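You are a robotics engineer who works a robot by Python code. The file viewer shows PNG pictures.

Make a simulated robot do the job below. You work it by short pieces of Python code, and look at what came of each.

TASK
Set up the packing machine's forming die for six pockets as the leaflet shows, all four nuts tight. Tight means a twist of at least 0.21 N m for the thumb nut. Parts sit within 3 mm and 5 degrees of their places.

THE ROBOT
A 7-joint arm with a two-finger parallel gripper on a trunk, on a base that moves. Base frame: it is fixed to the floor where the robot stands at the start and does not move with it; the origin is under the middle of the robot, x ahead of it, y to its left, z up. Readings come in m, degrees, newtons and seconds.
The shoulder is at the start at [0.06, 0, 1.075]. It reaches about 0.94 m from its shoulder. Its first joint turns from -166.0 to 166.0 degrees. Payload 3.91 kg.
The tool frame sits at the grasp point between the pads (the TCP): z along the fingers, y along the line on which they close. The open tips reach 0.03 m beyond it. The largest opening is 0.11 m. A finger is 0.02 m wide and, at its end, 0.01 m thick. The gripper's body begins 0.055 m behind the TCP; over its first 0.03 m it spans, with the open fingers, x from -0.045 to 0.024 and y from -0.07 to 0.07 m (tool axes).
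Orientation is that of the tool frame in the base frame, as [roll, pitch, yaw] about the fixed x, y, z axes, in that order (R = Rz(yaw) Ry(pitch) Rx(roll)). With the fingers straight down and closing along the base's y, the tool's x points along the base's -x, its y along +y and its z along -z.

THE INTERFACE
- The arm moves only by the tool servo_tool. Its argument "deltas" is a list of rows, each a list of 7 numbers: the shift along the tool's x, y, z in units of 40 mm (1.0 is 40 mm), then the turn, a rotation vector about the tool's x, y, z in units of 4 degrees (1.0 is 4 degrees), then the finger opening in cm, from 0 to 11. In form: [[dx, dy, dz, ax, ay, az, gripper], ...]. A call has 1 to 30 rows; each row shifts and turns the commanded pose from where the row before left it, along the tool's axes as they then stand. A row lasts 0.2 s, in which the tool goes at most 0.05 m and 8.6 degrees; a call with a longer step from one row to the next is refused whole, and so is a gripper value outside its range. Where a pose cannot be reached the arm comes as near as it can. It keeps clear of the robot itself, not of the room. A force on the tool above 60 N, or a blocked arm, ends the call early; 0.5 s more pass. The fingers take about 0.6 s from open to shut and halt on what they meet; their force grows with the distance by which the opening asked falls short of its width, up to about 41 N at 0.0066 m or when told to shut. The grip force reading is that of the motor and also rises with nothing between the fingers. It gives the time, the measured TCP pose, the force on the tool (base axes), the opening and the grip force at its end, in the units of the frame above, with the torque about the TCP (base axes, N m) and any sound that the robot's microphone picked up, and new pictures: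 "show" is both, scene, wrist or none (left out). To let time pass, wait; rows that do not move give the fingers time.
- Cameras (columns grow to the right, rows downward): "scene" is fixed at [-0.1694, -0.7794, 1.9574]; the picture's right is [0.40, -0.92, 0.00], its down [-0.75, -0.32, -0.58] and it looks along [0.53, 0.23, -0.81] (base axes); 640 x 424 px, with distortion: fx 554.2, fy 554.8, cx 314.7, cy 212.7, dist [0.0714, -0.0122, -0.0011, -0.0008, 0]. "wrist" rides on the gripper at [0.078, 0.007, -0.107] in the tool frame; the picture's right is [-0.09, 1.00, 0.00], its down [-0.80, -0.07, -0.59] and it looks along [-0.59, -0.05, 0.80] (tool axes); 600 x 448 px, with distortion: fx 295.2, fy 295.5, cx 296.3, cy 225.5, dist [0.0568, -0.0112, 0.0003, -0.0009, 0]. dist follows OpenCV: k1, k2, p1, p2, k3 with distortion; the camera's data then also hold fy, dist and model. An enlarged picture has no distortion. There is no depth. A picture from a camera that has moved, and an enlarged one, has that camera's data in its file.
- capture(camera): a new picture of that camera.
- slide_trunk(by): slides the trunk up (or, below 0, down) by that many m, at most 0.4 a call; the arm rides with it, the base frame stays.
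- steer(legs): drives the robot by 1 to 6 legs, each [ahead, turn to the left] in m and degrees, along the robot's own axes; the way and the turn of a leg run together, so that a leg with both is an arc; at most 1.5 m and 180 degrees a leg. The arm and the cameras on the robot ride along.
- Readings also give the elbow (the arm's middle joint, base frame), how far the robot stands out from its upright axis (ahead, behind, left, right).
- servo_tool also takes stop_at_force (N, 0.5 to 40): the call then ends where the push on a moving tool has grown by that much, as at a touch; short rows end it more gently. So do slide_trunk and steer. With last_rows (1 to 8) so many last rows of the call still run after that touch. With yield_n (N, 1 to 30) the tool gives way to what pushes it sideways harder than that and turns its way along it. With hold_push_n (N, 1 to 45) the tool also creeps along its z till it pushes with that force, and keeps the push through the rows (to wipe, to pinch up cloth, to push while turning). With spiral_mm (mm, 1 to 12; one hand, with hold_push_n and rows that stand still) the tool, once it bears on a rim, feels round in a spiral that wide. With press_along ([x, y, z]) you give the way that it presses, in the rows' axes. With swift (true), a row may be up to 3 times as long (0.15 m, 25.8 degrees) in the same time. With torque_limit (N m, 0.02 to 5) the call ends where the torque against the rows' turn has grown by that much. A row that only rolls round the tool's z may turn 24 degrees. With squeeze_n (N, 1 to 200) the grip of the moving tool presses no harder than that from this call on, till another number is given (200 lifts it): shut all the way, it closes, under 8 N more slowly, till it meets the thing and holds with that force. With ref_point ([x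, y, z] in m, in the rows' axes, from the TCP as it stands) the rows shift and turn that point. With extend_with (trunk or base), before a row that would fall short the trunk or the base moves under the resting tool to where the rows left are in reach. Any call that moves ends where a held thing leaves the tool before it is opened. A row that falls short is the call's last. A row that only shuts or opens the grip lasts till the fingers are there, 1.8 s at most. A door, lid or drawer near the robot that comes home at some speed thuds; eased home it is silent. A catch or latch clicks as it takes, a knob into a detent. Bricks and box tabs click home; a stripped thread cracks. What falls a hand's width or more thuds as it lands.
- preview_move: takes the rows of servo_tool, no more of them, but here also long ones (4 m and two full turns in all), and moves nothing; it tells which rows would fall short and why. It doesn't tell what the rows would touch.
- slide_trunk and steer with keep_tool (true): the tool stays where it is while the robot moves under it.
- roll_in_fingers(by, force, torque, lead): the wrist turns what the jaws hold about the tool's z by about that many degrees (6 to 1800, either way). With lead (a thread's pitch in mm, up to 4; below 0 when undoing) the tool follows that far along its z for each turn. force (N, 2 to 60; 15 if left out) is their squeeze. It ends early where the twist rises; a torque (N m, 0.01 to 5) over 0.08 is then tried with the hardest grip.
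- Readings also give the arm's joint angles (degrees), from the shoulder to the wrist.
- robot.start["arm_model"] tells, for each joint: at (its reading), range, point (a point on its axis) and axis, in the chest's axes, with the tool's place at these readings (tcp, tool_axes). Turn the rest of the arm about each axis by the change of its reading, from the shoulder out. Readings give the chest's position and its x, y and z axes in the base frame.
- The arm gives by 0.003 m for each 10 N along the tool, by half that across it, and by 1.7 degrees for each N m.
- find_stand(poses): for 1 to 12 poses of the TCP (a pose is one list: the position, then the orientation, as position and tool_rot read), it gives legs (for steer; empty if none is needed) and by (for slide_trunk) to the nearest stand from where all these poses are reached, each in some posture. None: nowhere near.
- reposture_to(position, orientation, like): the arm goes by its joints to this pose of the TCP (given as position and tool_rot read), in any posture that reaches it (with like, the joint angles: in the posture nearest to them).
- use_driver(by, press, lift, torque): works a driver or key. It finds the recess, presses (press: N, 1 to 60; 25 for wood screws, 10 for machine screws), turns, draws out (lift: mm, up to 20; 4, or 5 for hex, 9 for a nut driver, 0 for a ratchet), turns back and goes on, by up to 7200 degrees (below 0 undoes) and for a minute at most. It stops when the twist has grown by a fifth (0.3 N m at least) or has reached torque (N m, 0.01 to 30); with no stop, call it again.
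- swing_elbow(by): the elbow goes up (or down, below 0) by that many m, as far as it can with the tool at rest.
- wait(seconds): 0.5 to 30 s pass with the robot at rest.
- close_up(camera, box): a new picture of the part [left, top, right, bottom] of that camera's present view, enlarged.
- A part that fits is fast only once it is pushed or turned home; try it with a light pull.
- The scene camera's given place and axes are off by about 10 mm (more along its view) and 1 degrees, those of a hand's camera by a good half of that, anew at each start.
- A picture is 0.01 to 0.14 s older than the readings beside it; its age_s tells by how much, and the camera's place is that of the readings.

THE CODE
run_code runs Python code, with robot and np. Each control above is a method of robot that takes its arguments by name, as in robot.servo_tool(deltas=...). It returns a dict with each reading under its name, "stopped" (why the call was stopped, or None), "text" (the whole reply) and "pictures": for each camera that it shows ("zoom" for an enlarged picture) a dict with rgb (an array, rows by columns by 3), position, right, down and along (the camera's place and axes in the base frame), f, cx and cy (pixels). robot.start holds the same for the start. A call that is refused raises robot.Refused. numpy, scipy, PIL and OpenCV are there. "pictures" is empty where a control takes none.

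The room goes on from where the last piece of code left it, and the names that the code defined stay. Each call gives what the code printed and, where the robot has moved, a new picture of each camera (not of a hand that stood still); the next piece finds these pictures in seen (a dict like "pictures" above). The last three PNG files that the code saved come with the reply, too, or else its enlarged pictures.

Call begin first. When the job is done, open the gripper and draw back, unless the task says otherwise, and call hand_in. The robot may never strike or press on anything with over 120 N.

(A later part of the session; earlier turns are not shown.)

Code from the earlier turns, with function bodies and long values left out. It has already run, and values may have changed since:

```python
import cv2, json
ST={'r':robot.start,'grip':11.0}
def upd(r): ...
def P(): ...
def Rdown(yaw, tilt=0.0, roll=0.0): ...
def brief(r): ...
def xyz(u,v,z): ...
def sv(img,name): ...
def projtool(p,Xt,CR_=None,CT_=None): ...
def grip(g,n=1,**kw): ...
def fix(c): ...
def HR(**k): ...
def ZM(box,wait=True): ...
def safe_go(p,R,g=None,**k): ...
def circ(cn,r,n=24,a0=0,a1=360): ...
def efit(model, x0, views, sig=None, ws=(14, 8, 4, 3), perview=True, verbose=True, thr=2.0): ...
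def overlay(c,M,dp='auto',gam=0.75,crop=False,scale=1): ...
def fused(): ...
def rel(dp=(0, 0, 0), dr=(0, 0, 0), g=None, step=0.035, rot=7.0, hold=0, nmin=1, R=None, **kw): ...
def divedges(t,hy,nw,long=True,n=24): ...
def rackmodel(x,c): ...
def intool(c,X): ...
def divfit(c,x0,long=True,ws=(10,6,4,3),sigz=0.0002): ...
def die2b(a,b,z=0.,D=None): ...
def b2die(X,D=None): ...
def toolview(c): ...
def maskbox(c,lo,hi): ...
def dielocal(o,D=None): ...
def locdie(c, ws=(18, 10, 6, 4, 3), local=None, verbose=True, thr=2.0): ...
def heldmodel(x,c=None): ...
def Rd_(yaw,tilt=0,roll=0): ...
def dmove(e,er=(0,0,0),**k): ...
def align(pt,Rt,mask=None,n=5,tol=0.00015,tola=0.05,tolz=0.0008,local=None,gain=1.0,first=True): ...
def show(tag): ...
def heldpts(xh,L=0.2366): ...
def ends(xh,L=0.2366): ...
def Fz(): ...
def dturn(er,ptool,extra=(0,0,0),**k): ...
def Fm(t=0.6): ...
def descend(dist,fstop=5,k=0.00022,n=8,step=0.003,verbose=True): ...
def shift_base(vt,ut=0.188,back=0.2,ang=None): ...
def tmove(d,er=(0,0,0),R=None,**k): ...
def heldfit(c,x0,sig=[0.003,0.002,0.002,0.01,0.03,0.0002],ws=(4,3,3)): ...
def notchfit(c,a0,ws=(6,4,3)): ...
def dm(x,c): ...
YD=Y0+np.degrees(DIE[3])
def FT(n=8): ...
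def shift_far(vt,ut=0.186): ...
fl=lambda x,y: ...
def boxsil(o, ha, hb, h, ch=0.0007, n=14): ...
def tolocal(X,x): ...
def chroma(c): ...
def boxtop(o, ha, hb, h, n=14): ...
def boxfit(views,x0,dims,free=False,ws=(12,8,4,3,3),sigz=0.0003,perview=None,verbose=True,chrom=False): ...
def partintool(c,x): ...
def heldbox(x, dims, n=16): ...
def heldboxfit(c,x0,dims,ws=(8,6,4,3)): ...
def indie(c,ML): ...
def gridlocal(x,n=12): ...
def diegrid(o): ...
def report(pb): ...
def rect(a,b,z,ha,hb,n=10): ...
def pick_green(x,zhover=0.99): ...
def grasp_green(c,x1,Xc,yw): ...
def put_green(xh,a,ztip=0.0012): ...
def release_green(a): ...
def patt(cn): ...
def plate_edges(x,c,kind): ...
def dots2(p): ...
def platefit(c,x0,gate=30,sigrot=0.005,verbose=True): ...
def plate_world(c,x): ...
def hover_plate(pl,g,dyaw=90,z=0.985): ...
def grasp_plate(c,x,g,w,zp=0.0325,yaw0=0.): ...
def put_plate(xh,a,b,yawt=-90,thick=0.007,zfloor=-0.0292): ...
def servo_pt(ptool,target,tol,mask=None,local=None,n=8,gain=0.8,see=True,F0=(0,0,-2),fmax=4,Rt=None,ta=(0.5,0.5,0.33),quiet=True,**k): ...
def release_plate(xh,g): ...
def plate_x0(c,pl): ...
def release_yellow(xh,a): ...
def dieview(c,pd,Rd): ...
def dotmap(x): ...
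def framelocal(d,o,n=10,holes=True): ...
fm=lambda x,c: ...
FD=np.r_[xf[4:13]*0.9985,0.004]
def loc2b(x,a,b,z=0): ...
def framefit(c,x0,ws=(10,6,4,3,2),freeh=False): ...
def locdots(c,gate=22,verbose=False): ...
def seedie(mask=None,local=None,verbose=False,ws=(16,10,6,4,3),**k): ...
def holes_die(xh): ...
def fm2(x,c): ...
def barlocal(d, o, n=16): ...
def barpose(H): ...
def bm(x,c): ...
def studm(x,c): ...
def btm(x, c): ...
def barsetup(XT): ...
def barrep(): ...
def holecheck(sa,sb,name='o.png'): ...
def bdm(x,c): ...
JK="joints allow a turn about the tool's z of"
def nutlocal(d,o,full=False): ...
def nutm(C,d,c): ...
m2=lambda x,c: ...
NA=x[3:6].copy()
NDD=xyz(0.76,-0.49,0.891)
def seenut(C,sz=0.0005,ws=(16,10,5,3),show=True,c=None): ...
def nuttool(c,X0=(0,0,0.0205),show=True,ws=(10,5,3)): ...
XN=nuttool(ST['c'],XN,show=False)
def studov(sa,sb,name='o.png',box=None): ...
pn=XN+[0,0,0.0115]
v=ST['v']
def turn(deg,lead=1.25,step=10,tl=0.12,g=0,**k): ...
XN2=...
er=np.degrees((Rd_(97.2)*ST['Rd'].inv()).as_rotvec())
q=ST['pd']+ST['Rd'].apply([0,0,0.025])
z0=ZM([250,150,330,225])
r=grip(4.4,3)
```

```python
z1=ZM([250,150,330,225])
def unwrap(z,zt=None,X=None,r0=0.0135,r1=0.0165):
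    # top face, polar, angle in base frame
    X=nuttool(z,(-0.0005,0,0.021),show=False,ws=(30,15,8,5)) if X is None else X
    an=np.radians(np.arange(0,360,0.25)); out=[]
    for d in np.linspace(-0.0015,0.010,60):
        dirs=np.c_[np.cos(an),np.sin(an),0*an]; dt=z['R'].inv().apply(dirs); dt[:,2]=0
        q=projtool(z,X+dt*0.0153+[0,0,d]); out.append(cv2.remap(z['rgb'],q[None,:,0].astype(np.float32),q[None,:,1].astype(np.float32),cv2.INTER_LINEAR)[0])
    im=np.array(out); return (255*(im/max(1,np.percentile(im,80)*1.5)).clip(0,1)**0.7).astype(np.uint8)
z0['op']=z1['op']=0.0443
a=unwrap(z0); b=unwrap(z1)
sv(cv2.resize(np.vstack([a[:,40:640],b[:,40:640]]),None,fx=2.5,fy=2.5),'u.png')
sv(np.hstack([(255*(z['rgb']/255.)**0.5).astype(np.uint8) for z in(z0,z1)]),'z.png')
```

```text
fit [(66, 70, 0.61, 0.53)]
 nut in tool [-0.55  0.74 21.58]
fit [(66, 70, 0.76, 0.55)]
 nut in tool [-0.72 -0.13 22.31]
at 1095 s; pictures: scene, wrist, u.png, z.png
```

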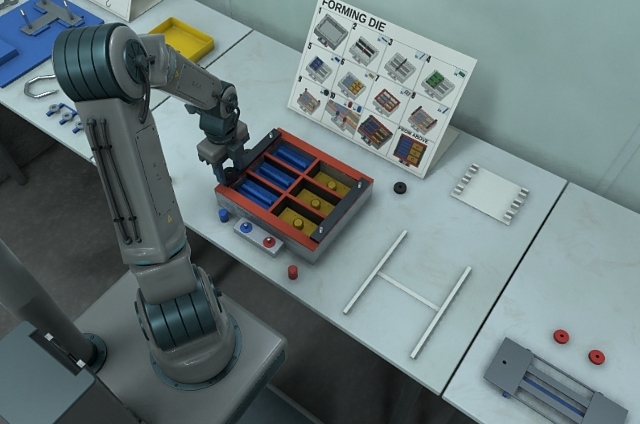

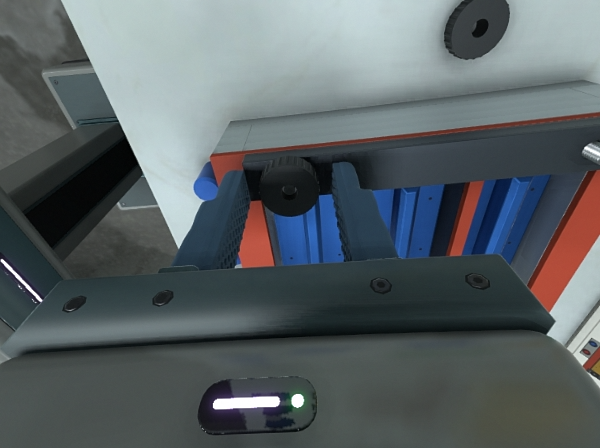

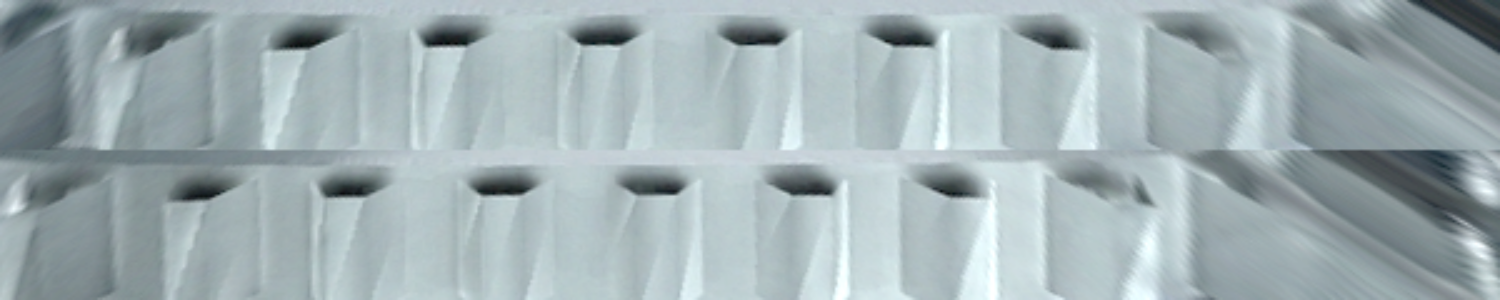

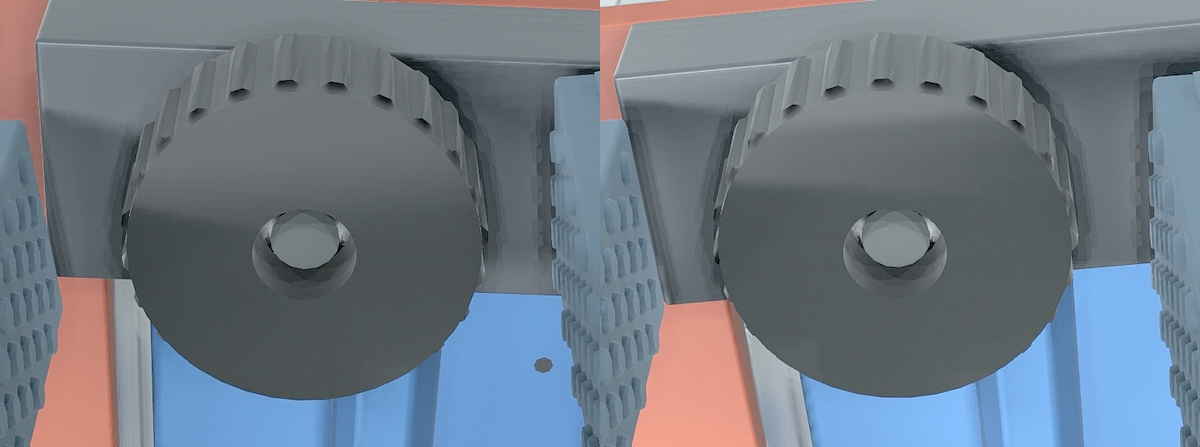

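```python
r=grip(0,1); print(FT(2))
for i in range(8):
    r=turn(8,step=2,tl=0.28); T0=r['torque']; Ts=[upd(robot.wait(seconds=0.5))['torque'][2] for k in range(4)]
    print(i,r['tool_rot'][2],r['contact_force'],T0,Ts,r['stopped'], [l for l in r['text'].split('\n') if 'sound' in l or 'hear' in l])
    if r['stopped'] or np.mean(Ts)>0.25: break
```

```text
(array([ 0.4098,  0.2388, -0.55  ]), array([-0.0569,  0.0034,  0.07  ]))
0 73.5 [-0.6, -1.0, 0.9] [-0.06, -0.06, 0.08] [-0.01, 0.08, 0.03, 0.02] stopped in row 3: the torque grew by the amount asked; the commanded pose is now the measured one []
at 1100 s; pictures: scene, wrist
```

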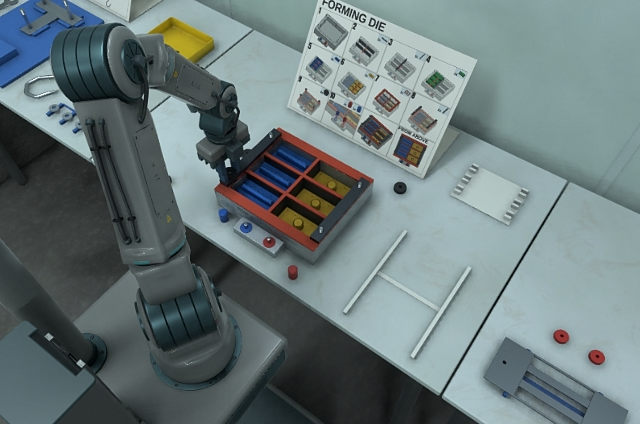

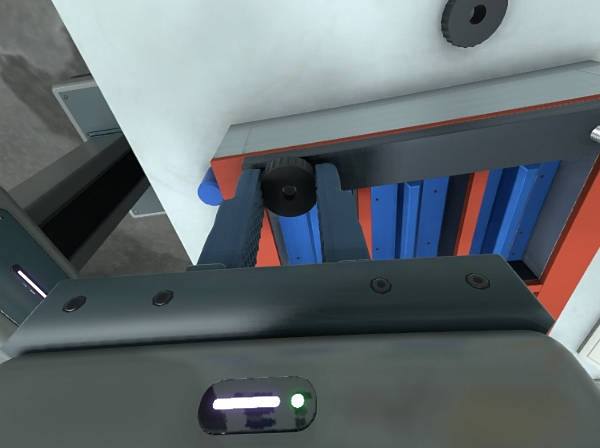

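```python
for i in range(3):
    r=upd(robot.servo_tool(deltas=[[0,0,0,0,0,0.75/4,0]]*2,show='none')); t0=r['t']; L=[(r['torque'][2],r['tool_rot'][2])]
    for k in range(10):
        r=upd(robot.wait(seconds=0.5)); L.append((r['torque'][2],r['tool_rot'][2]))
    print([a for a,b in L],[b for a,b in L][::5],r['t']-t0,r['contact_force'])
    if np.mean([a for a,b in L])>0.27: break
```

```text
[0.36, 0.21, 0.12, 0.12, 0.15, 0.07, 0.12, 0.07, 0.15, 0.09, -0.05] [73.0, 72.3, 72.2] 5.0 [-0.2, -2.2, 1.2]
[0.34, 0.21, 0.07, 0.08, 0.07, 0.06, 0.04, 0.1, 0.02, 0.0, 0.09] [71.6, 71.3, 71.0] 5.099999999999909 [1.1, -0.4, -0.2]
[0.4, 0.16, 0.11, 0.08, 0.07, 0.12, 0.02, 0.01, 0.05, 0.11, 0.11] [70.3, 69.7, 69.7] 5.099999999999909 [0.2, -0.4, -0.6]
at 1117 s; pictures: scene, wrist
```

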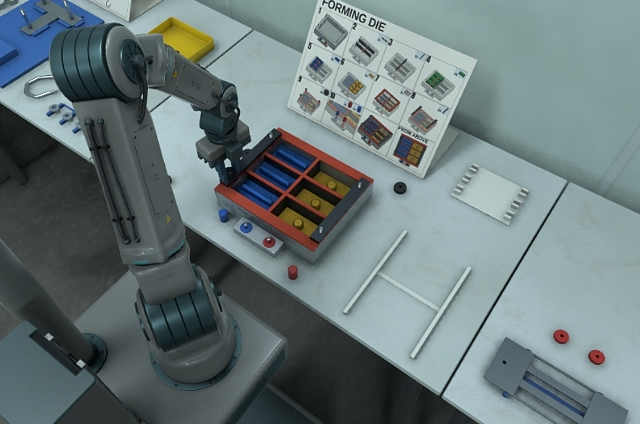

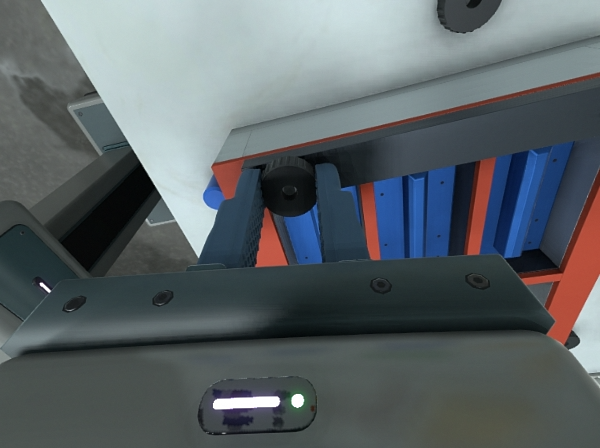

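```python
SOUNDS=[]
_keys=set(['stopped','text','t','position','tool_rot','contact_force','torque','opening','finger_force','joint angles','elbow',JK,'trunk travel left (down, up)','robot x, y, heading','stands out','chest position','chest axes','pictures','mean force','fingers rolled','strokes'])
def upd(r):
    if 'position' in r: ST['r']=r
    ex={k:r[k] for k in r if k not in _keys}
    if ex: SOUNDS.append((r.get('t'),ex)); print('EXTRA',ex)
    return r
r=grip(4.4,3); print(brief(r))
VV=[]
seedie(None,'dots',True); VV.append(ST['v'])
r=rel([0,0,0.03],step=0.01)
r=safe_go(die2b(-0.075,0.128,0.085),Rdown(YD)); seedie(None,'dots',True); VV.append(ST['v'])
r=safe_go(die2b(-0.045,0.128,0.085),Rdown(YD+90)); seedie(None,'dots',True); VV.append(ST['v'])
m=lambda x,c: nutm(x[:3],x[3:6],c)
x=efit(m,[-0.075,0.128,0.030,0.015,0.0042,0.012],VV,sig=[0.001,0.001,0.003,0.001,0.001,0.002],ws=(8,5,3,3),thr=0.8,perview=False); print(x*1000)
sv(np.hstack([cv2.resize(overlay(v,m(x,v),gam=0.45,crop=True,scale=2),(500,500)) for v in VV]),'o.png')
```

```text
p [ 0.4762 -0.2788  0.9892] rot [-179.8    0.2   69.2] F [0.9 0.4 0.6] T [0.01 0.01 0.04] open 0.0439 ff 0.1 stop None
 dots (8, 0.02) off [ 0.63 -1.25  0.78] [ 0.04 -0.01  0.01] tool [-74.74 128.23  51.41] [-179.85    0.13   81.02]
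 dots (13, 0.07) off [ 0.49 -0.43  0.38] [ 0.06 -0.07 -0.02] tool [-74.27 127.05  85.75] [ 179.68    0.31 -179.71]
 dots (10, 0.02) off [-0.7  -0.22  0.23] [ 0.    0.01 -0.04] tool [-46.42 126.9   85.64] [-179.99    0.02  -90.04]
fit [(70, 70, 0.28, 0.8), (70, 70, 0.33, 0.84), (45, 70, 0.72, 0.67)]
[-74.8833 127.9776  30.5598  14.9845   4.3253  10.9567]
at 1127 s; pictures: scene, wrist, o.png
```

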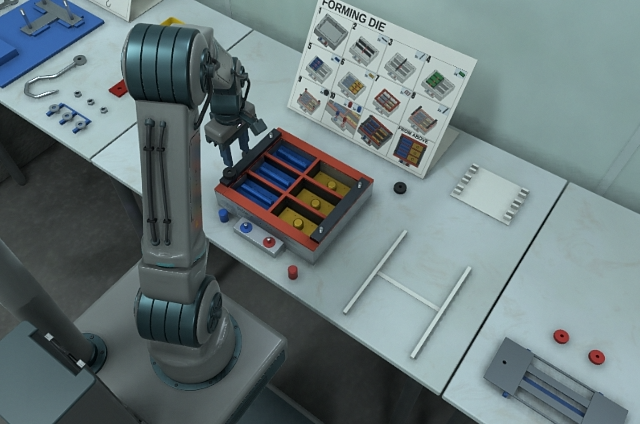

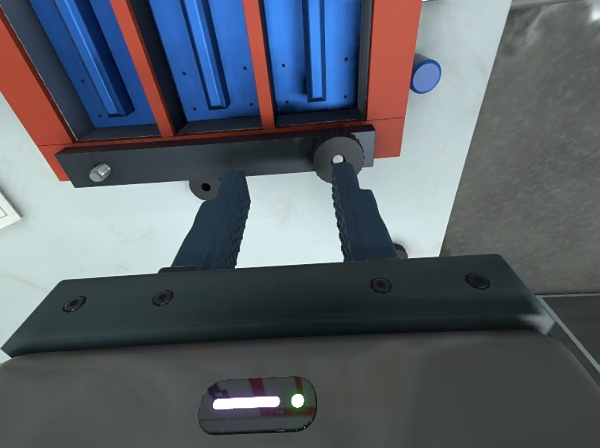

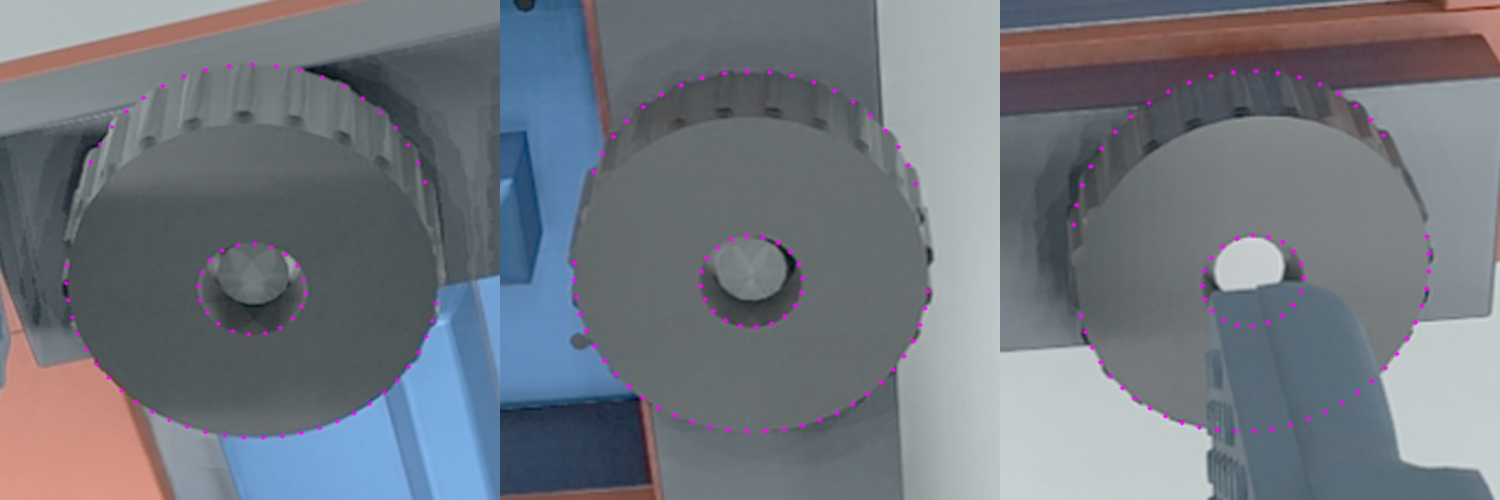

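```python
ND=np.array([0.01498,0.00432,0.011])
NAd=b2die(NA); print(NAd)
r=safe_go(die2b(NAd[0],NAd[1]+0.012,0.085),Rdown(YD+90),g=4.4,step=0.02); r=upd(robot.wait(seconds=0.5))
seedie(None,'dots',True); v=ST['v']
m=lambda x,c: nutm(x,ND,c)
x=efit(m,[NAd[0],NAd[1],-0.0468],[v],sig=[0.005,0.005,0.0003],ws=(14,8,5,3),thr=1,perview=False); print(x*1000); NAd=x.copy()
sv(overlay(v,m(x,v),gam=0.6),'o.png')
```

```text
[ 0.0396  0.1767 -0.0476]
Traceback (most recent call last):
  File "code150", line 4, in <module>
    seedie(None,'dots',True); v=ST['v']
    ~~~~~~^^^^^^^^^^^^^^^^^^
  File "code107", line 17, in seedie
    c=HR(**k); c['op']=ST['r']['opening']; pd,Rd=locdots(c,verbose=verbose); ST['c']=ST['c0']=c; ST['pd']=pd; ST['Rd']=Rd; ST['v']=dieview(c,pd,Rd); return pd,Rd
                                                 ~~~~~~~^^^^^^^^^^^^^^^^^^^
ValueError: attempt to get argmin of an empty sequence
at 1130 s; pictures: scene, wrist, 2976_zoom.png, 2977_zoom.png, 2978_zoom.png
```

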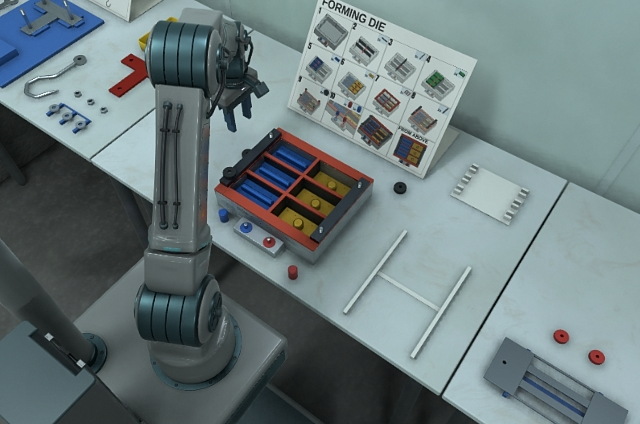

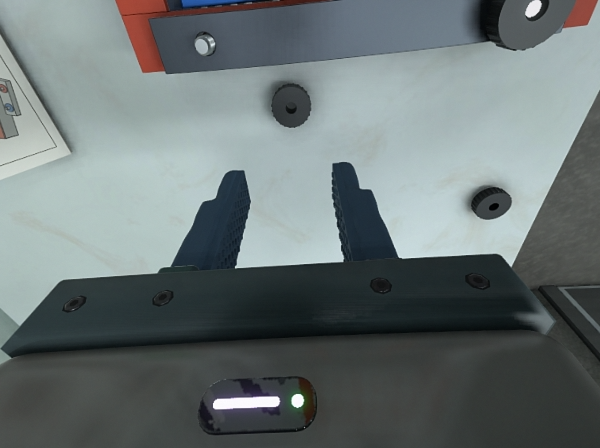

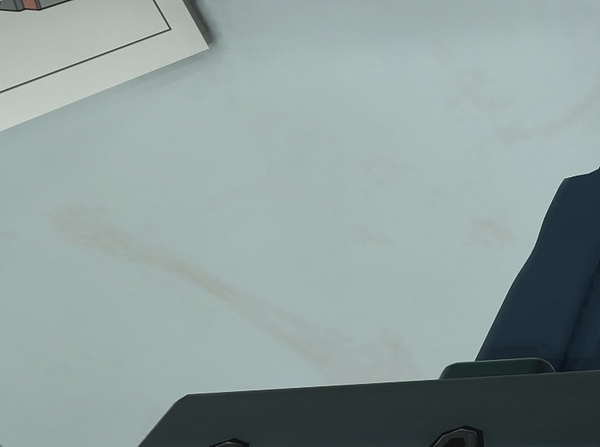

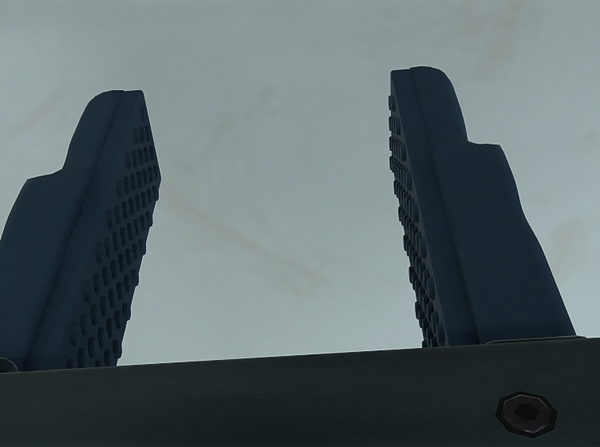

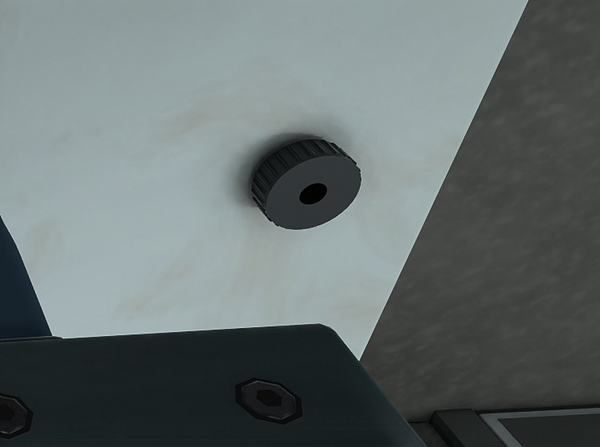

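```python
C,Xt,c=seenut(NA,show=False); print(b2die(C))
r=tmove([Xt[0],Xt[1],Xt[2]-0.075],R=c['R'],step=0.012); print(brief(r))
C,Xt,c=seenut(C)
sv((255*(c['rgb']/255.)**0.7).astype(np.uint8),'w.png')
```

```text
fit [(70, 70, 0.34, 0.83)]
 nut uv [ 0.636  -0.122   0.8924] tool [ 11.26  -0.06 130.86]
[ 0.0386  0.1789 -0.0456]
p [ 0.5986 -0.2528  0.9677] rot [-180.     0.  -101.9] F [-0.2  0.1  0.4] T [-0.03 -0.01 -0.01] open 0.0439 ff 0.1 stop None
fit [(69, 70, 0.25, 0.91)]
 nut uv [ 0.6356 -0.1228  0.8934] tool [ 0.49  1.23 75.33]
at 1132 s; pictures: scene, wrist, o.png, w.png
```

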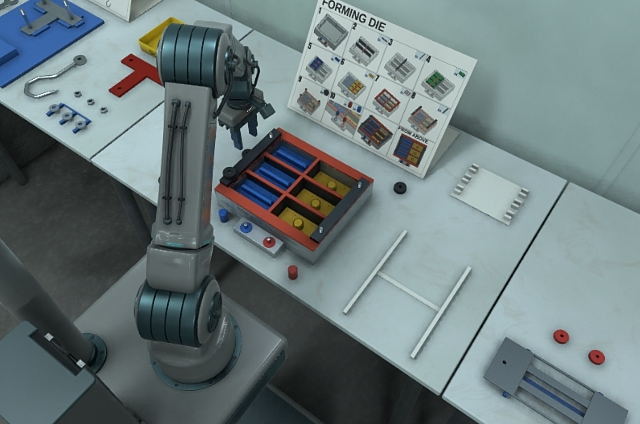

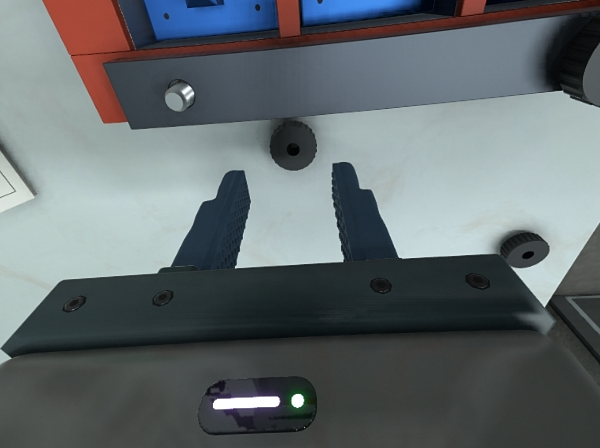

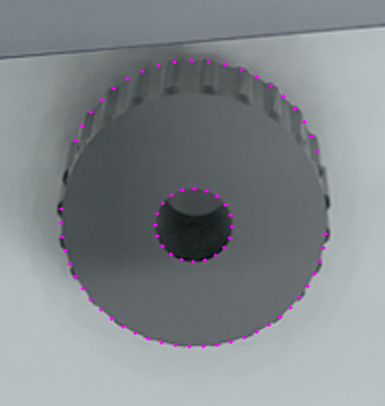

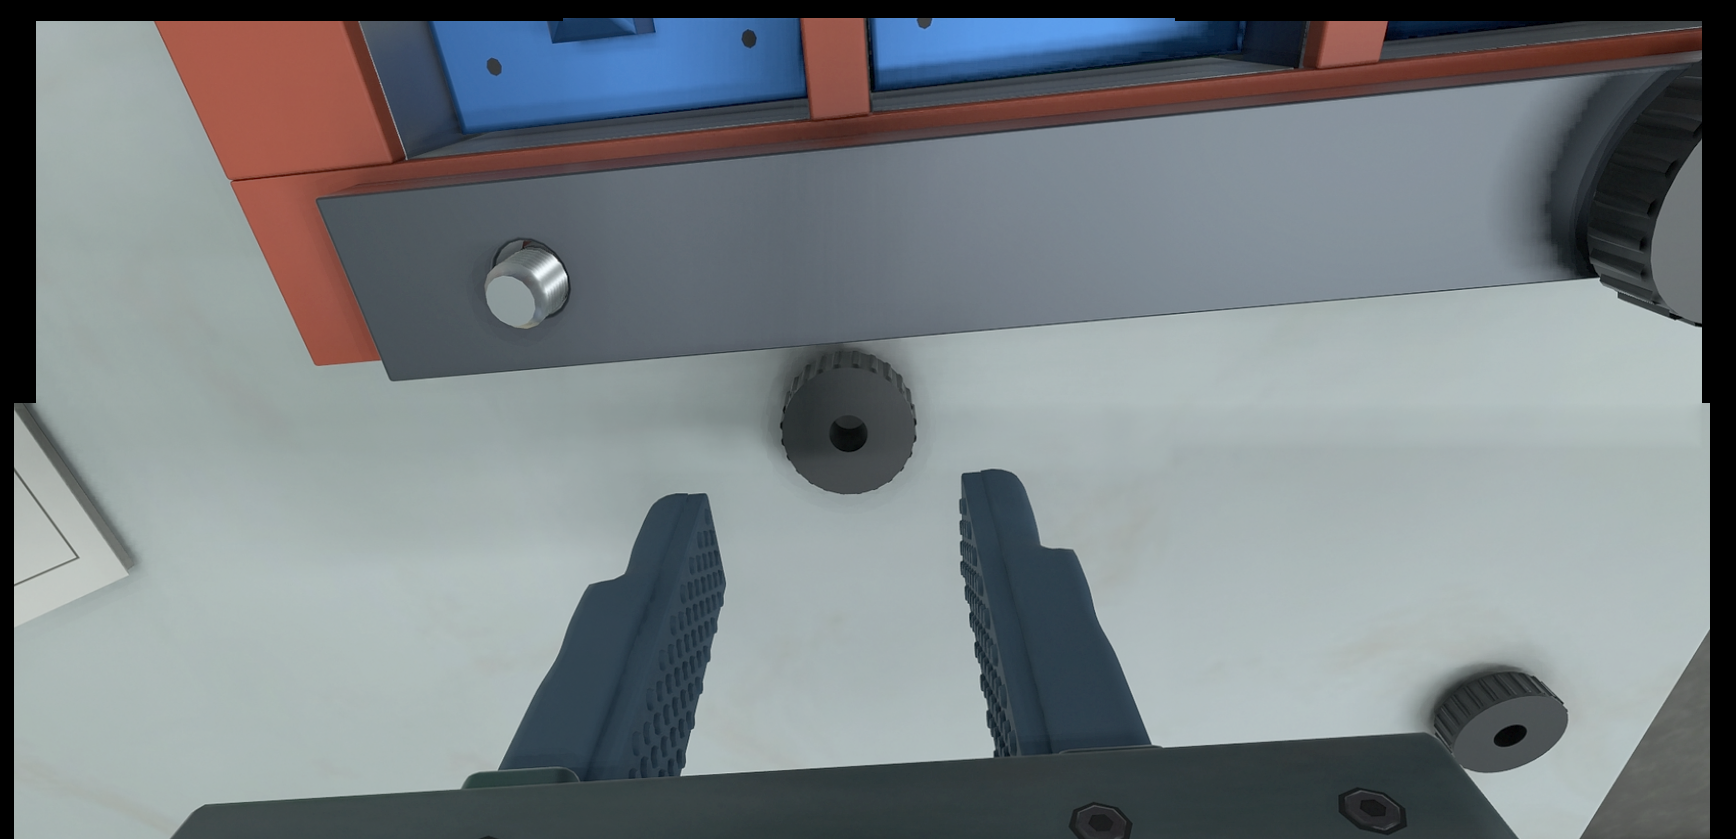

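```python
r=tmove([Xt[0],Xt[1],Xt[2]-0.028],R=c['R'],step=0.005,stop_at_force=3); print(brief(r)); assert not r['stopped']
r=rel([0,0,-0.014],step=0.002,stop_at_force=3); print(brief(r))
assert 0.906<P()[2]<0.912
r=rel([0,0,0.002]); print(brief(r))
r=grip(0,1); r=upd(robot.wait(seconds=0.5)); print(brief(r))
r=rel([0,0,0.01],step=0.004); r=rel([0,0,1.03-P()[2]],step=0.02); r=upd(robot.wait(seconds=0.5)); print(brief(r))
c=HR(); c['op']=ST['r']['opening']; XN=nuttool(c,(0,0,0.0195))
```

```text
p [ 0.597  -0.2533  0.9198] rot [-180.     0.1 -101.9] F [ 0.  -0.7 -0.4] T [-0.01  0.01  0.02] open 0.0439 ff 0.0 stop None
EXTRA {'stopped in row 7': "the force on the tool changed by as much as was asked; the commanded pose now lies on the row's line, as far along as the tool got"}
p [ 0.5975 -0.2528  0.9086] rot [-180.     0.  -101.9] F [ 0.7 -0.2  0.6] T [-0.01  0.02 -0.02] open 0.0439 ff 0.1 stop stopped in row 7: the force on the tool changed by as much as was asked; the commanded pose now lies on the row's line, as far along as the tool got
p [ 0.597  -0.2551  0.9124] rot [-180.     0.1 -101.9] F [ 0.3 -0.2  0.2] T [-0.01  0.02  0.03] open 0.0439 ff 0.0 stop None
p [ 0.5972 -0.2549  0.9121] rot [-180.     0.1 -101.9] F [-0.3  0.4 -0.2] T [-0.01  0.   -0.01] open 0.0287 ff 41.1 stop None
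p [ 0.597  -0.253   1.0297] rot [-180.     0.1 -101.9] F [-0.2  0.4 -0.9] T [-0.01 -0.01  0.  ] open 0.0287 ff 40.8 stop None
fit [(54, 70, 0.19, 0.89)]
 nut in tool [-1.31 -0.04 19.13]
at 1142 s; pictures: scene, wrist, o.png
```

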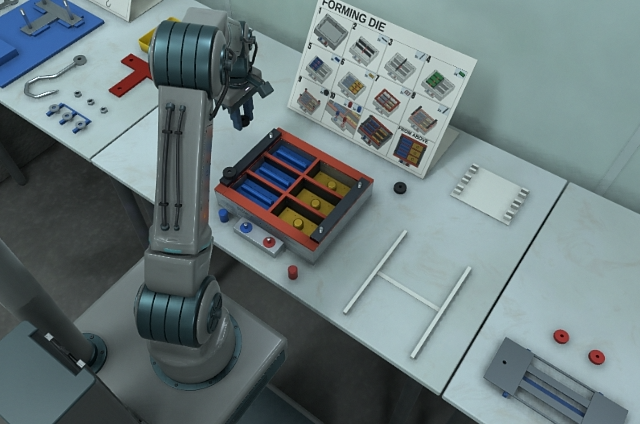

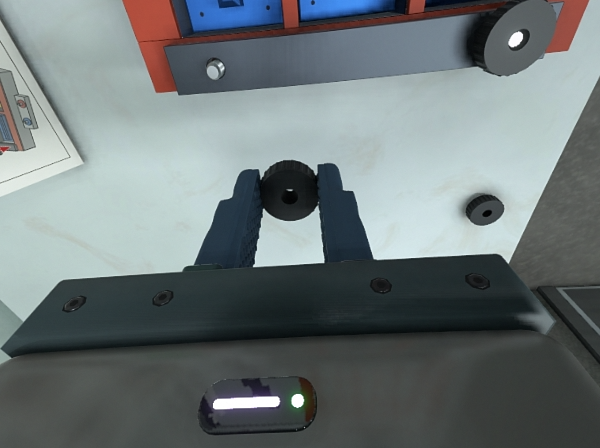

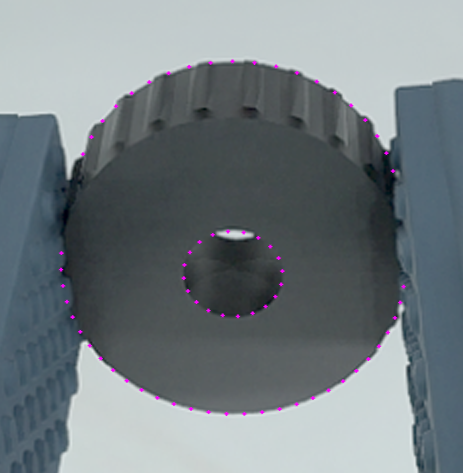

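```python
def upd(r):
    if 'position' in r: ST['r']=r
    ex={k:r[k] for k in r if k not in _keys and not k.startswith('stopped')}
    if ex: SOUNDS.append((r.get('t'),ex)); print('EXTRA',ex)
    return r
def over_stud(sa,sb,yaw):
    global XN,pn
    r=safe_go(die2b(sa*0.075,sb*0.128,0.092),Rdown(YD+yaw),step=0.025); print(r.get(JK),r['joint angles'])
    r=safe_go(die2b(sa*0.075,sb*0.128,0.073),Rdown(YD+yaw),step=0.01); upd(robot.wait(seconds=0.5))
    seedie(None,'dots',True); XN=nuttool(ST['c'],XN,show=False); pn=XN+[0,0,0.012]
    ok=servo_pt(pn,[sa*0.075,sb*0.128,0.0315],[0.0004,0.0004,0.001],local='dots',Rt=Rd_(180+yaw),ta=(0.4,0.4,3),see=False,n=10,quiet=False,F0=(0,0,-0.3)); report(pn)
    v=ST['v']; M=np.vstack([circ([a*0.075,b*0.128,0.0283],0.003,16) for a in(-1,1) for b in(-1,1)]+[framelocal(FD,v['position']-[0,0,0.005],holes=False)+[-0.0001,0.00016,0.0047,0,0,0]])
    sv(overlay(v,M,dp=None,gam=0.6),'o.png'); return ok
over_stud(1,-1,0)
```

```text
[230.0, -220.0] [-9.6, 29.5, -17.4, 104.0, 10.8, 48.0, -13.3]
 dots (15, 0.1) off [ 0.12 -0.3   0.34] [-0.04  0.05  0.04] tool [  74.52 -128.62   75.02] [179.78   0.11 179.88]
fit [(54, 70, 0.2, 0.91)]
 nut in tool [-1.22 -0.01 19.  ]
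0 err [ -0.8    0.52 -12.52] rot [-0.22  0.11  0.12] F [-0.8, 0.4, -0.5] off [ 0.1 -0.3  0.3]
1 err [ 0.21 -0.14 -0.51] rot [-0.22  0.07  0.09] F [-0.1, -0.2, -0.4] off [-0.7 -0.   1.1]
part [  74.79 -127.86   32.01] tool z 63.01 rot [ -0.22   0.07 179.91] F [-0.1, -0.2, -0.4] T [0.02, -0.02, -0.02]
at 1149 s; pictures: scene, wrist, o.png
```

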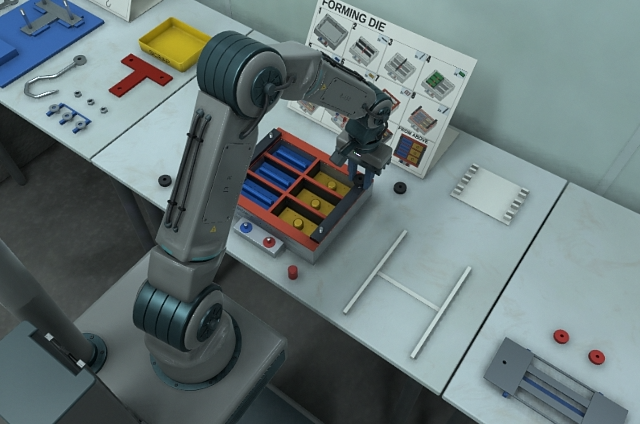

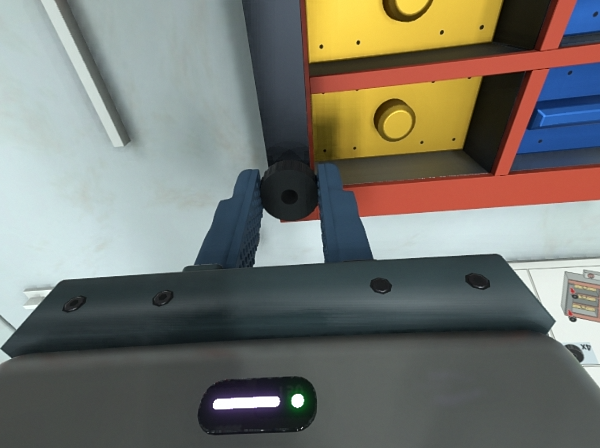

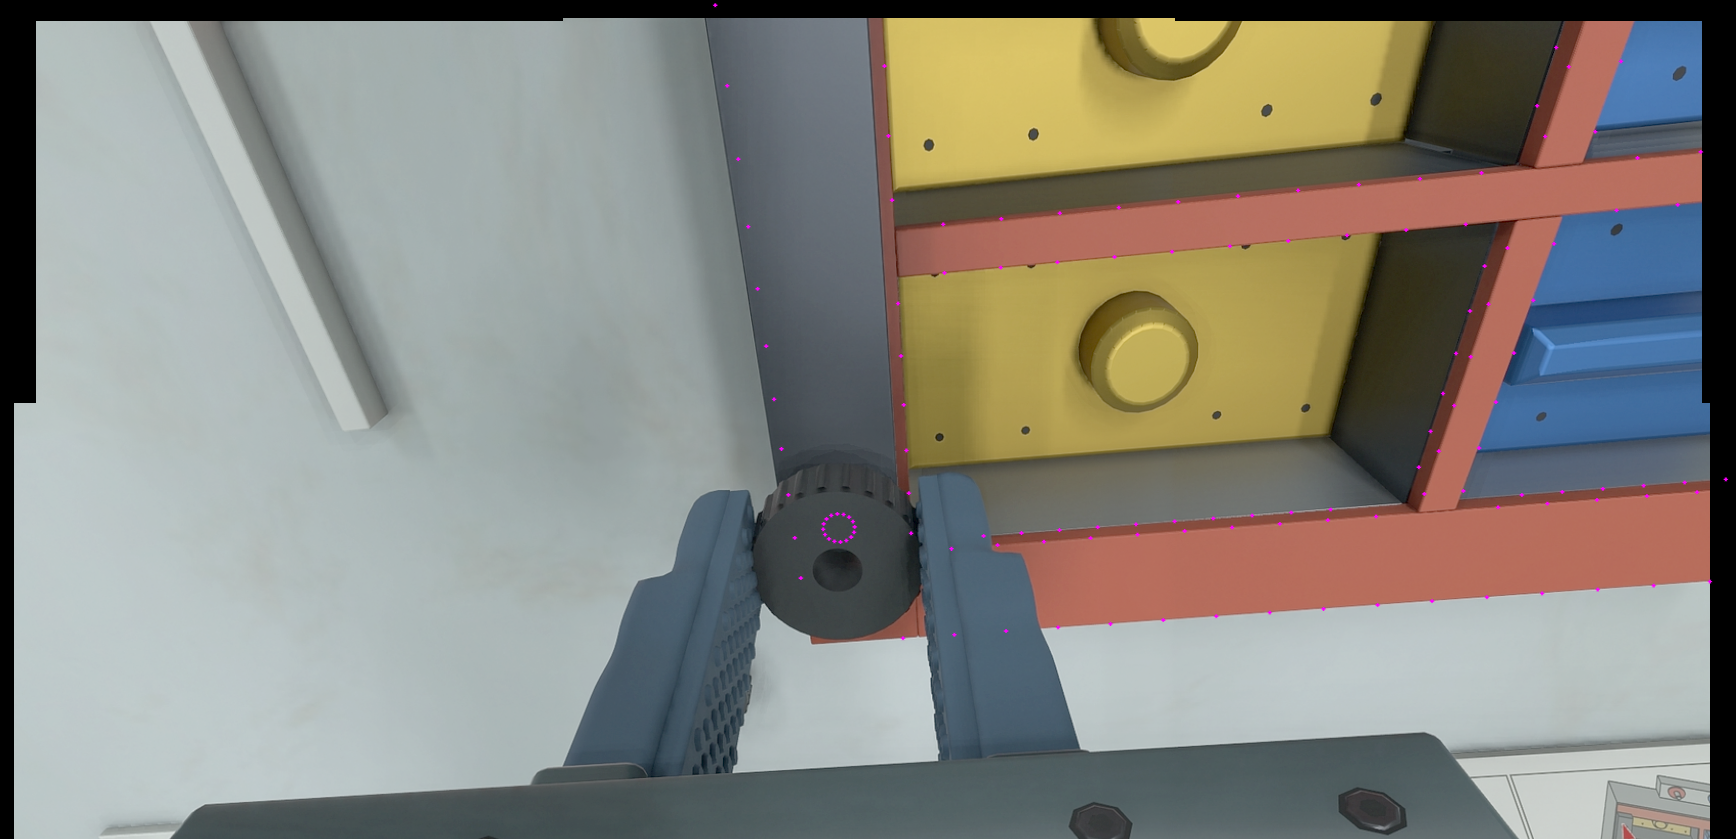

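```python
def seat_nut():
    r=dmove([0,0,-0.011],step=0.001,stop_at_force=4); print(brief(r))
    seedie(None,'dots'); q=report(pn); F,T=FT(3); print(F,T)
    if q[2]>0.0255: return False
    if np.linalg.norm(F[:2])>2: dmove(np.r_[np.clip(F[:2]*0.0002,-0.001,0.001),0],step=0.001)
    r=dmove([0,0,-0.003],step=0.0007,stop_at_force=4); print(brief(r))
    seedie(None,'dots'); q=report(pn); print(FT(3)); return bool(r['stopped']) and q[2]<0.0255
ok=seat_nut(); print(ok)
if ok:
    r=turn(90,ref_point=[float(XN[0]),float(XN[1]),0.025]); print(brief(r)); print(FT(2))
    seedie(None,'dots',True); report(pn); nuttool(ST['c'],XN)
```

```text
p [ 0.5677 -0.561   0.992 ] rot [179.8   0.1 168. ] F [-0.8 -0.2  0.7] T [-0.03  0.    0.  ] open 0.0287 ff 41.1 stop stopped in row 11: the force on the tool changed by as much as was asked; the commanded pose now lies on the row's line, as far along as the tool got
part [  75.45 -127.86   23.37] tool z 54.37 rot [ -0.2    0.05 179.92] F [-0.2, 0.1, 1.0] T [-0.07, -0.03, 0.0]
[-0.1101 -0.1251  0.2667] [-0.0457 -0.0095  0.0033]
p [ 0.5677 -0.561   0.992 ] rot [179.8   0.1 168. ] F [ 0.3  0.6 -0.5] T [-0.05 -0.03  0.  ] open 0.0287 ff 40.8 stop stopped in row 5: the force on the tool changed by as much as was asked; the commanded pose now lies on the row's line, as far along as the tool got
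part [  75.45 -127.86   23.37] tool z 54.37 rot [ -0.19   0.05 179.91] F [0.3, -0.2, -0.5] T [-0.05, -0.03, 0.02]
(array([ 0.2234, -0.9068,  0.7   ]), array([-0.0155, -0.0237,  0.0033]))
True
p [ 0.5693 -0.559   0.9915] rot [179.8   0.1  77.9] F [ 2.2 -4.4 -0.3] T [0.   0.05 0.02] open 0.0287 ff 41.0 stop None
(array([ 2.1713, -2.8157,  0.1   ]), array([-0.0257,  0.0253,  0.015 ]))
 dots (4, 0.02) off [ 0.17 -0.9  -0.47] [0.   0.   0.01] tool [  75.02 -126.7    54.39] [179.8    0.13  89.78]
part [  75.12 -127.98   23.39] tool z 54.39 rot [-0.2   0.13 89.78] F [1.7, -3.7, -0.5] T [0.01, 0.0, 0.05]
fit [(54, 70, 0.21, 0.89)]
 nut in tool [-1.32  0.   19.22]
at 1161 s; pictures: scene, wrist, o.png
```

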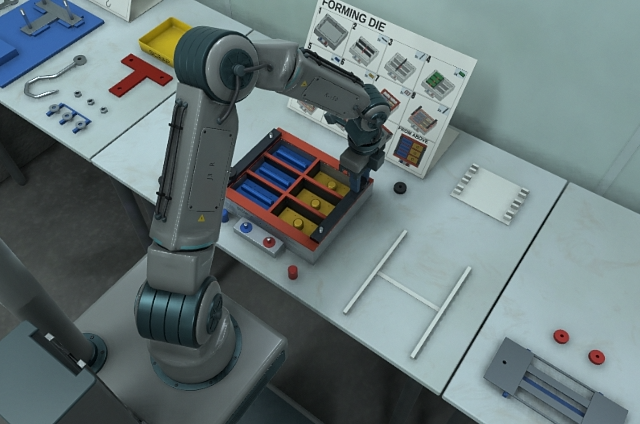

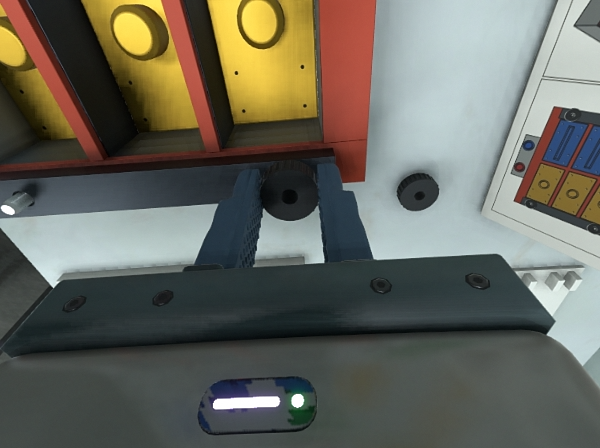

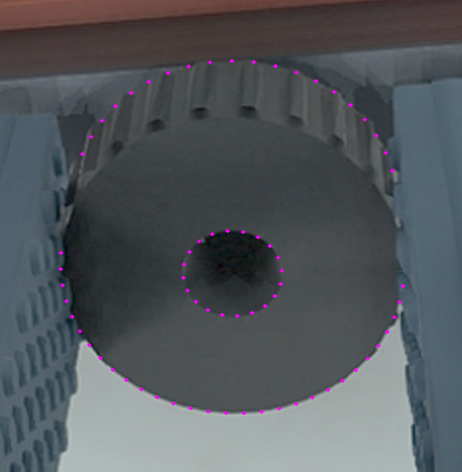

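```python
def nutz(sa,sb,z0,show=True):
    v=ST['v']; m=lambda x,c: nutm(x,ND,c)
    x=efit(m,[sa*0.075,sb*0.128,z0],[v],sig=[0.0001,0.0001,0.003],ws=(10,5,3),thr=0.8,perview=False); print(' nut top',np.round(x*1000,2))
    if show: sv(overlay(v,m(x,v),gam=0.45,crop=True,scale=2),'o.png')
    return x
def centre(sa,sb,zt,yaw=None):
    yaw=ST['Rd'].as_euler('xyz',degrees=True)[2] if yaw is None else yaw
    ok=servo_pt([0,0,0.025],[sa*0.075,sb*0.128,zt-0.025],[0.0004,0.0004,0.0006],local='dots',Rt=Rd_(yaw),ta=(0.4,0.4,30),see=True,n=8,F0=(0,0,0)); report([0,0,0.025])
r=grip(4.4,3)
r=upd(robot.servo_tool(deltas=[[0,0,-0.002/0.04/9,0,0,-10/4,4.4]]*9,show='none')); print(brief(r))
centre(1,-1,0.0567); x=nutz(1,-1,0.035)
r=upd(robot.roll_in_fingers(by=720,force=15,lead=1.25)); print(brief(r),r['fingers rolled'],r['strokes']); ST['grip']=4.4
seedie(None,'dots',True); x=nutz(1,-1,0.0325)
```

```text
p [ 0.5692 -0.5596  0.9947] rot [180.    0.2 168.4] F [ 0.1 -0.1  0.4] T [ 0.02 -0.01  0.02] open 0.0438 ff 0.1 stop None
8 err [-0.32 -1.01 -0.31] rot [ 0.01 -0.2   0.14] F [-0.2, 0.3, -0.5] off [ 0.1 -1.2 -0.2]
part [  75.32 -126.99   32.01] tool z 57.01 rot [ 0.2   0.01 89.64] F [-0.2, 0.3, -0.5] T [0.03, -0.02, 0.0]
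fit [(70, 70, 0.29, 0.87)]
 nut top [  75.09 -128.06   35.31]
p [ 0.57   -0.5598  0.9929] rot [-179.3    0.5   77.3] F [-0.1  0.4 -0.9] T [-0.01 -0.02  0.04] open 0.0451 ff 0.1 stop None 720.0 6
 dots (5, 0.08) off [0.65 0.03 0.91] [-0.01 -0.07 -0.03] tool [  75.39 -127.39   53.88] [-179.42    0.49   89.15]
fit [(70, 70, 0.25, 0.91)]
 nut top [  75.04 -128.01   32.65]
at 1224 s; pictures: scene, wrist, o.png
```

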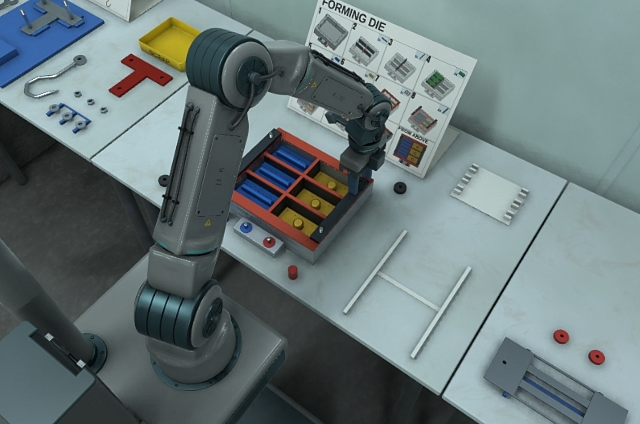

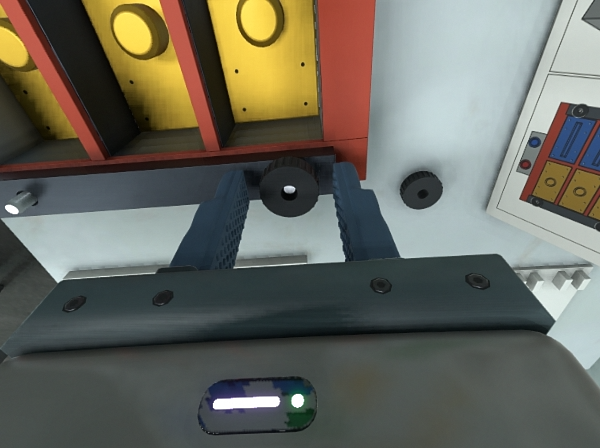

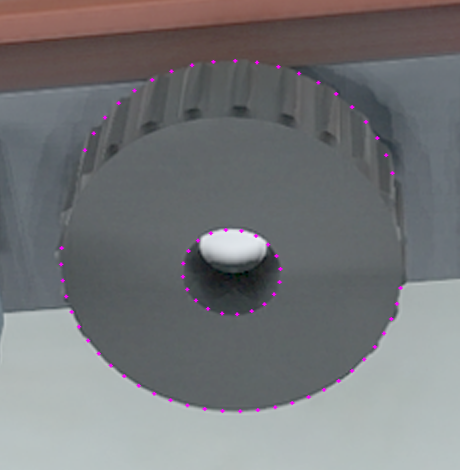

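```python
def centre(sa,sb,zt,yaw=None):
    seedie(None,'dots')
    yaw=ST['Rd'].as_euler('xyz',degrees=True)[2] if yaw is None else yaw
    ok=servo_pt([0,0,0.025],[sa*0.075,sb*0.128,zt-0.025],[0.0005,0.0005,0.0007],local='dots',Rt=Rd_(yaw),ta=(0.45,0.45,30),see=False,n=8,F0=(0,0,0)); report([0,0,0.025])
centre(1,-1,0.0545)
r=upd(robot.roll_in_fingers(by=1080,force=15,lead=1.25,torque=0.3)); print(brief(r),r['fingers rolled'],r['strokes']); ST['grip']=4.4
seedie(None,'dots',True); x=nutz(1,-1,0.0305)
```

```text
2 err [ 0.34 -0.11 -0.34] rot [ 0.1  -0.01 -0.03] F [0.5, -0.3, 0.9] off [ 0.6 -0.5 -0.1]
part [  74.66 -127.89   29.84] tool z 54.84 rot [ 0.    0.1  89.18] F [0.5, -0.3, 0.9] T [0.01, 0.0, 0.02]
p [ 0.5704 -0.5601  0.993 ] rot [-179.6   -0.1  101.4] F [-0.6 -0.3 -0.4] T [ 0.03 -0.01  0.01] open 0.0453 ff 0.1 stop the twist at the wrist rose to the torque asked for 653.0 7
 dots (9, 0.13) off [ 0.08 -0.27  1.3 ] [-0.01  0.26  0.01] tool [  75.66 -127.39   53.64] [-179.27   -0.26  113.27]
fit [(70, 70, 0.31, 0.91)]
 nut top [  75.36 -127.91   30.3 ]
at 1283 s; pictures: scene, wrist, o.png
```

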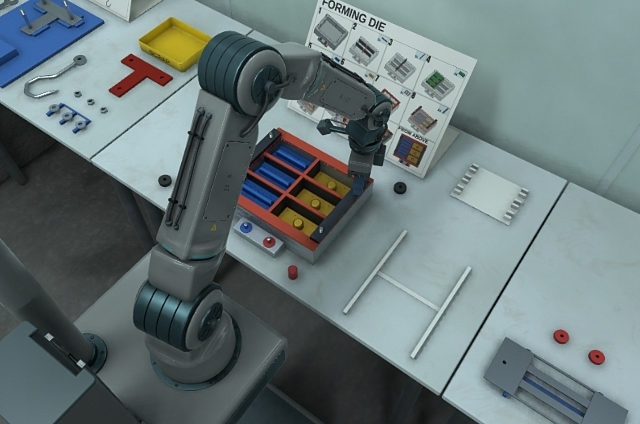

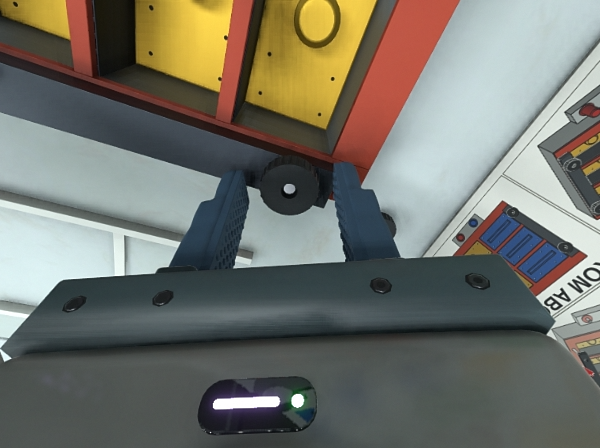

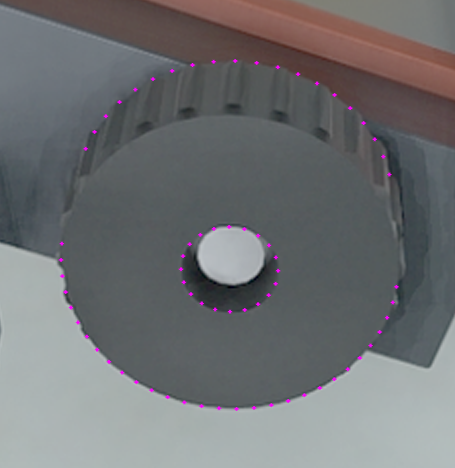

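```python
def proof(n=1):
    r=grip(0,1,squeeze_n=200); F,T=FT(2); print('held',r['opening'],F,T)
    for i in range(n):
        r=upd(robot.servo_tool(deltas=[[0,0,0,0,0,0.75/4,0]]*2,show='none')); a=r['torque'][2]; b=upd(robot.wait(seconds=0.5))['torque'][2]; print('twist',a,b)
        if a>0.29: break
    r=grip(4.4,3)
centre(1,-1,0.0525); proof(2)
r=rel([0,0,0.04],step=0.01)
r=safe_go(xyz(0.76,-0.49,1.03),Rdown(YD),step=0.02); print(brief(r))
r=safe_go(xyz(0.755,-0.49,0.99),Rdown(YD),step=0.02); print(brief(r))
c=HR(); c['op']=ST['r']['opening']; sv(overlay(c,nutm(NDD,ND,c),dp=None,gam=0.7),'o.png')
```

```text
1 err [-0.33  0.11 -0.47] rot [ 0.09  0.1  -0.01] F [-0.1, 0.3, -0.5] off [-0.5 -0.   0.8]
part [  75.33 -128.11   27.97] tool z 52.97 rot [ -0.05   0.12 113.27] F [-0.1, 0.3, -0.5] T [-0.02, 0.0, -0.04]
held 0.027 [ 0.5916 -0.3873 -0.15  ] [ 0.0263  0.0208 -0.01  ]
twist 0.34 0.17
p [ 0.6414 -0.6377  1.0277] rot [179.8  -0.3 168. ] F [ 0.8 -0.4  0.1] T [ 0.02 -0.02 -0.01] open 0.0436 ff 0.1 stop None
p [ 0.636  -0.6374  0.9906] rot [-179.7    0.2  168.4] F [ 0.7  0.4 -0.1] T [-0.04  0.05  0.01] open 0.0436 ff 0.1 stop None
at 1294 s; pictures: scene, wrist, o.png
```

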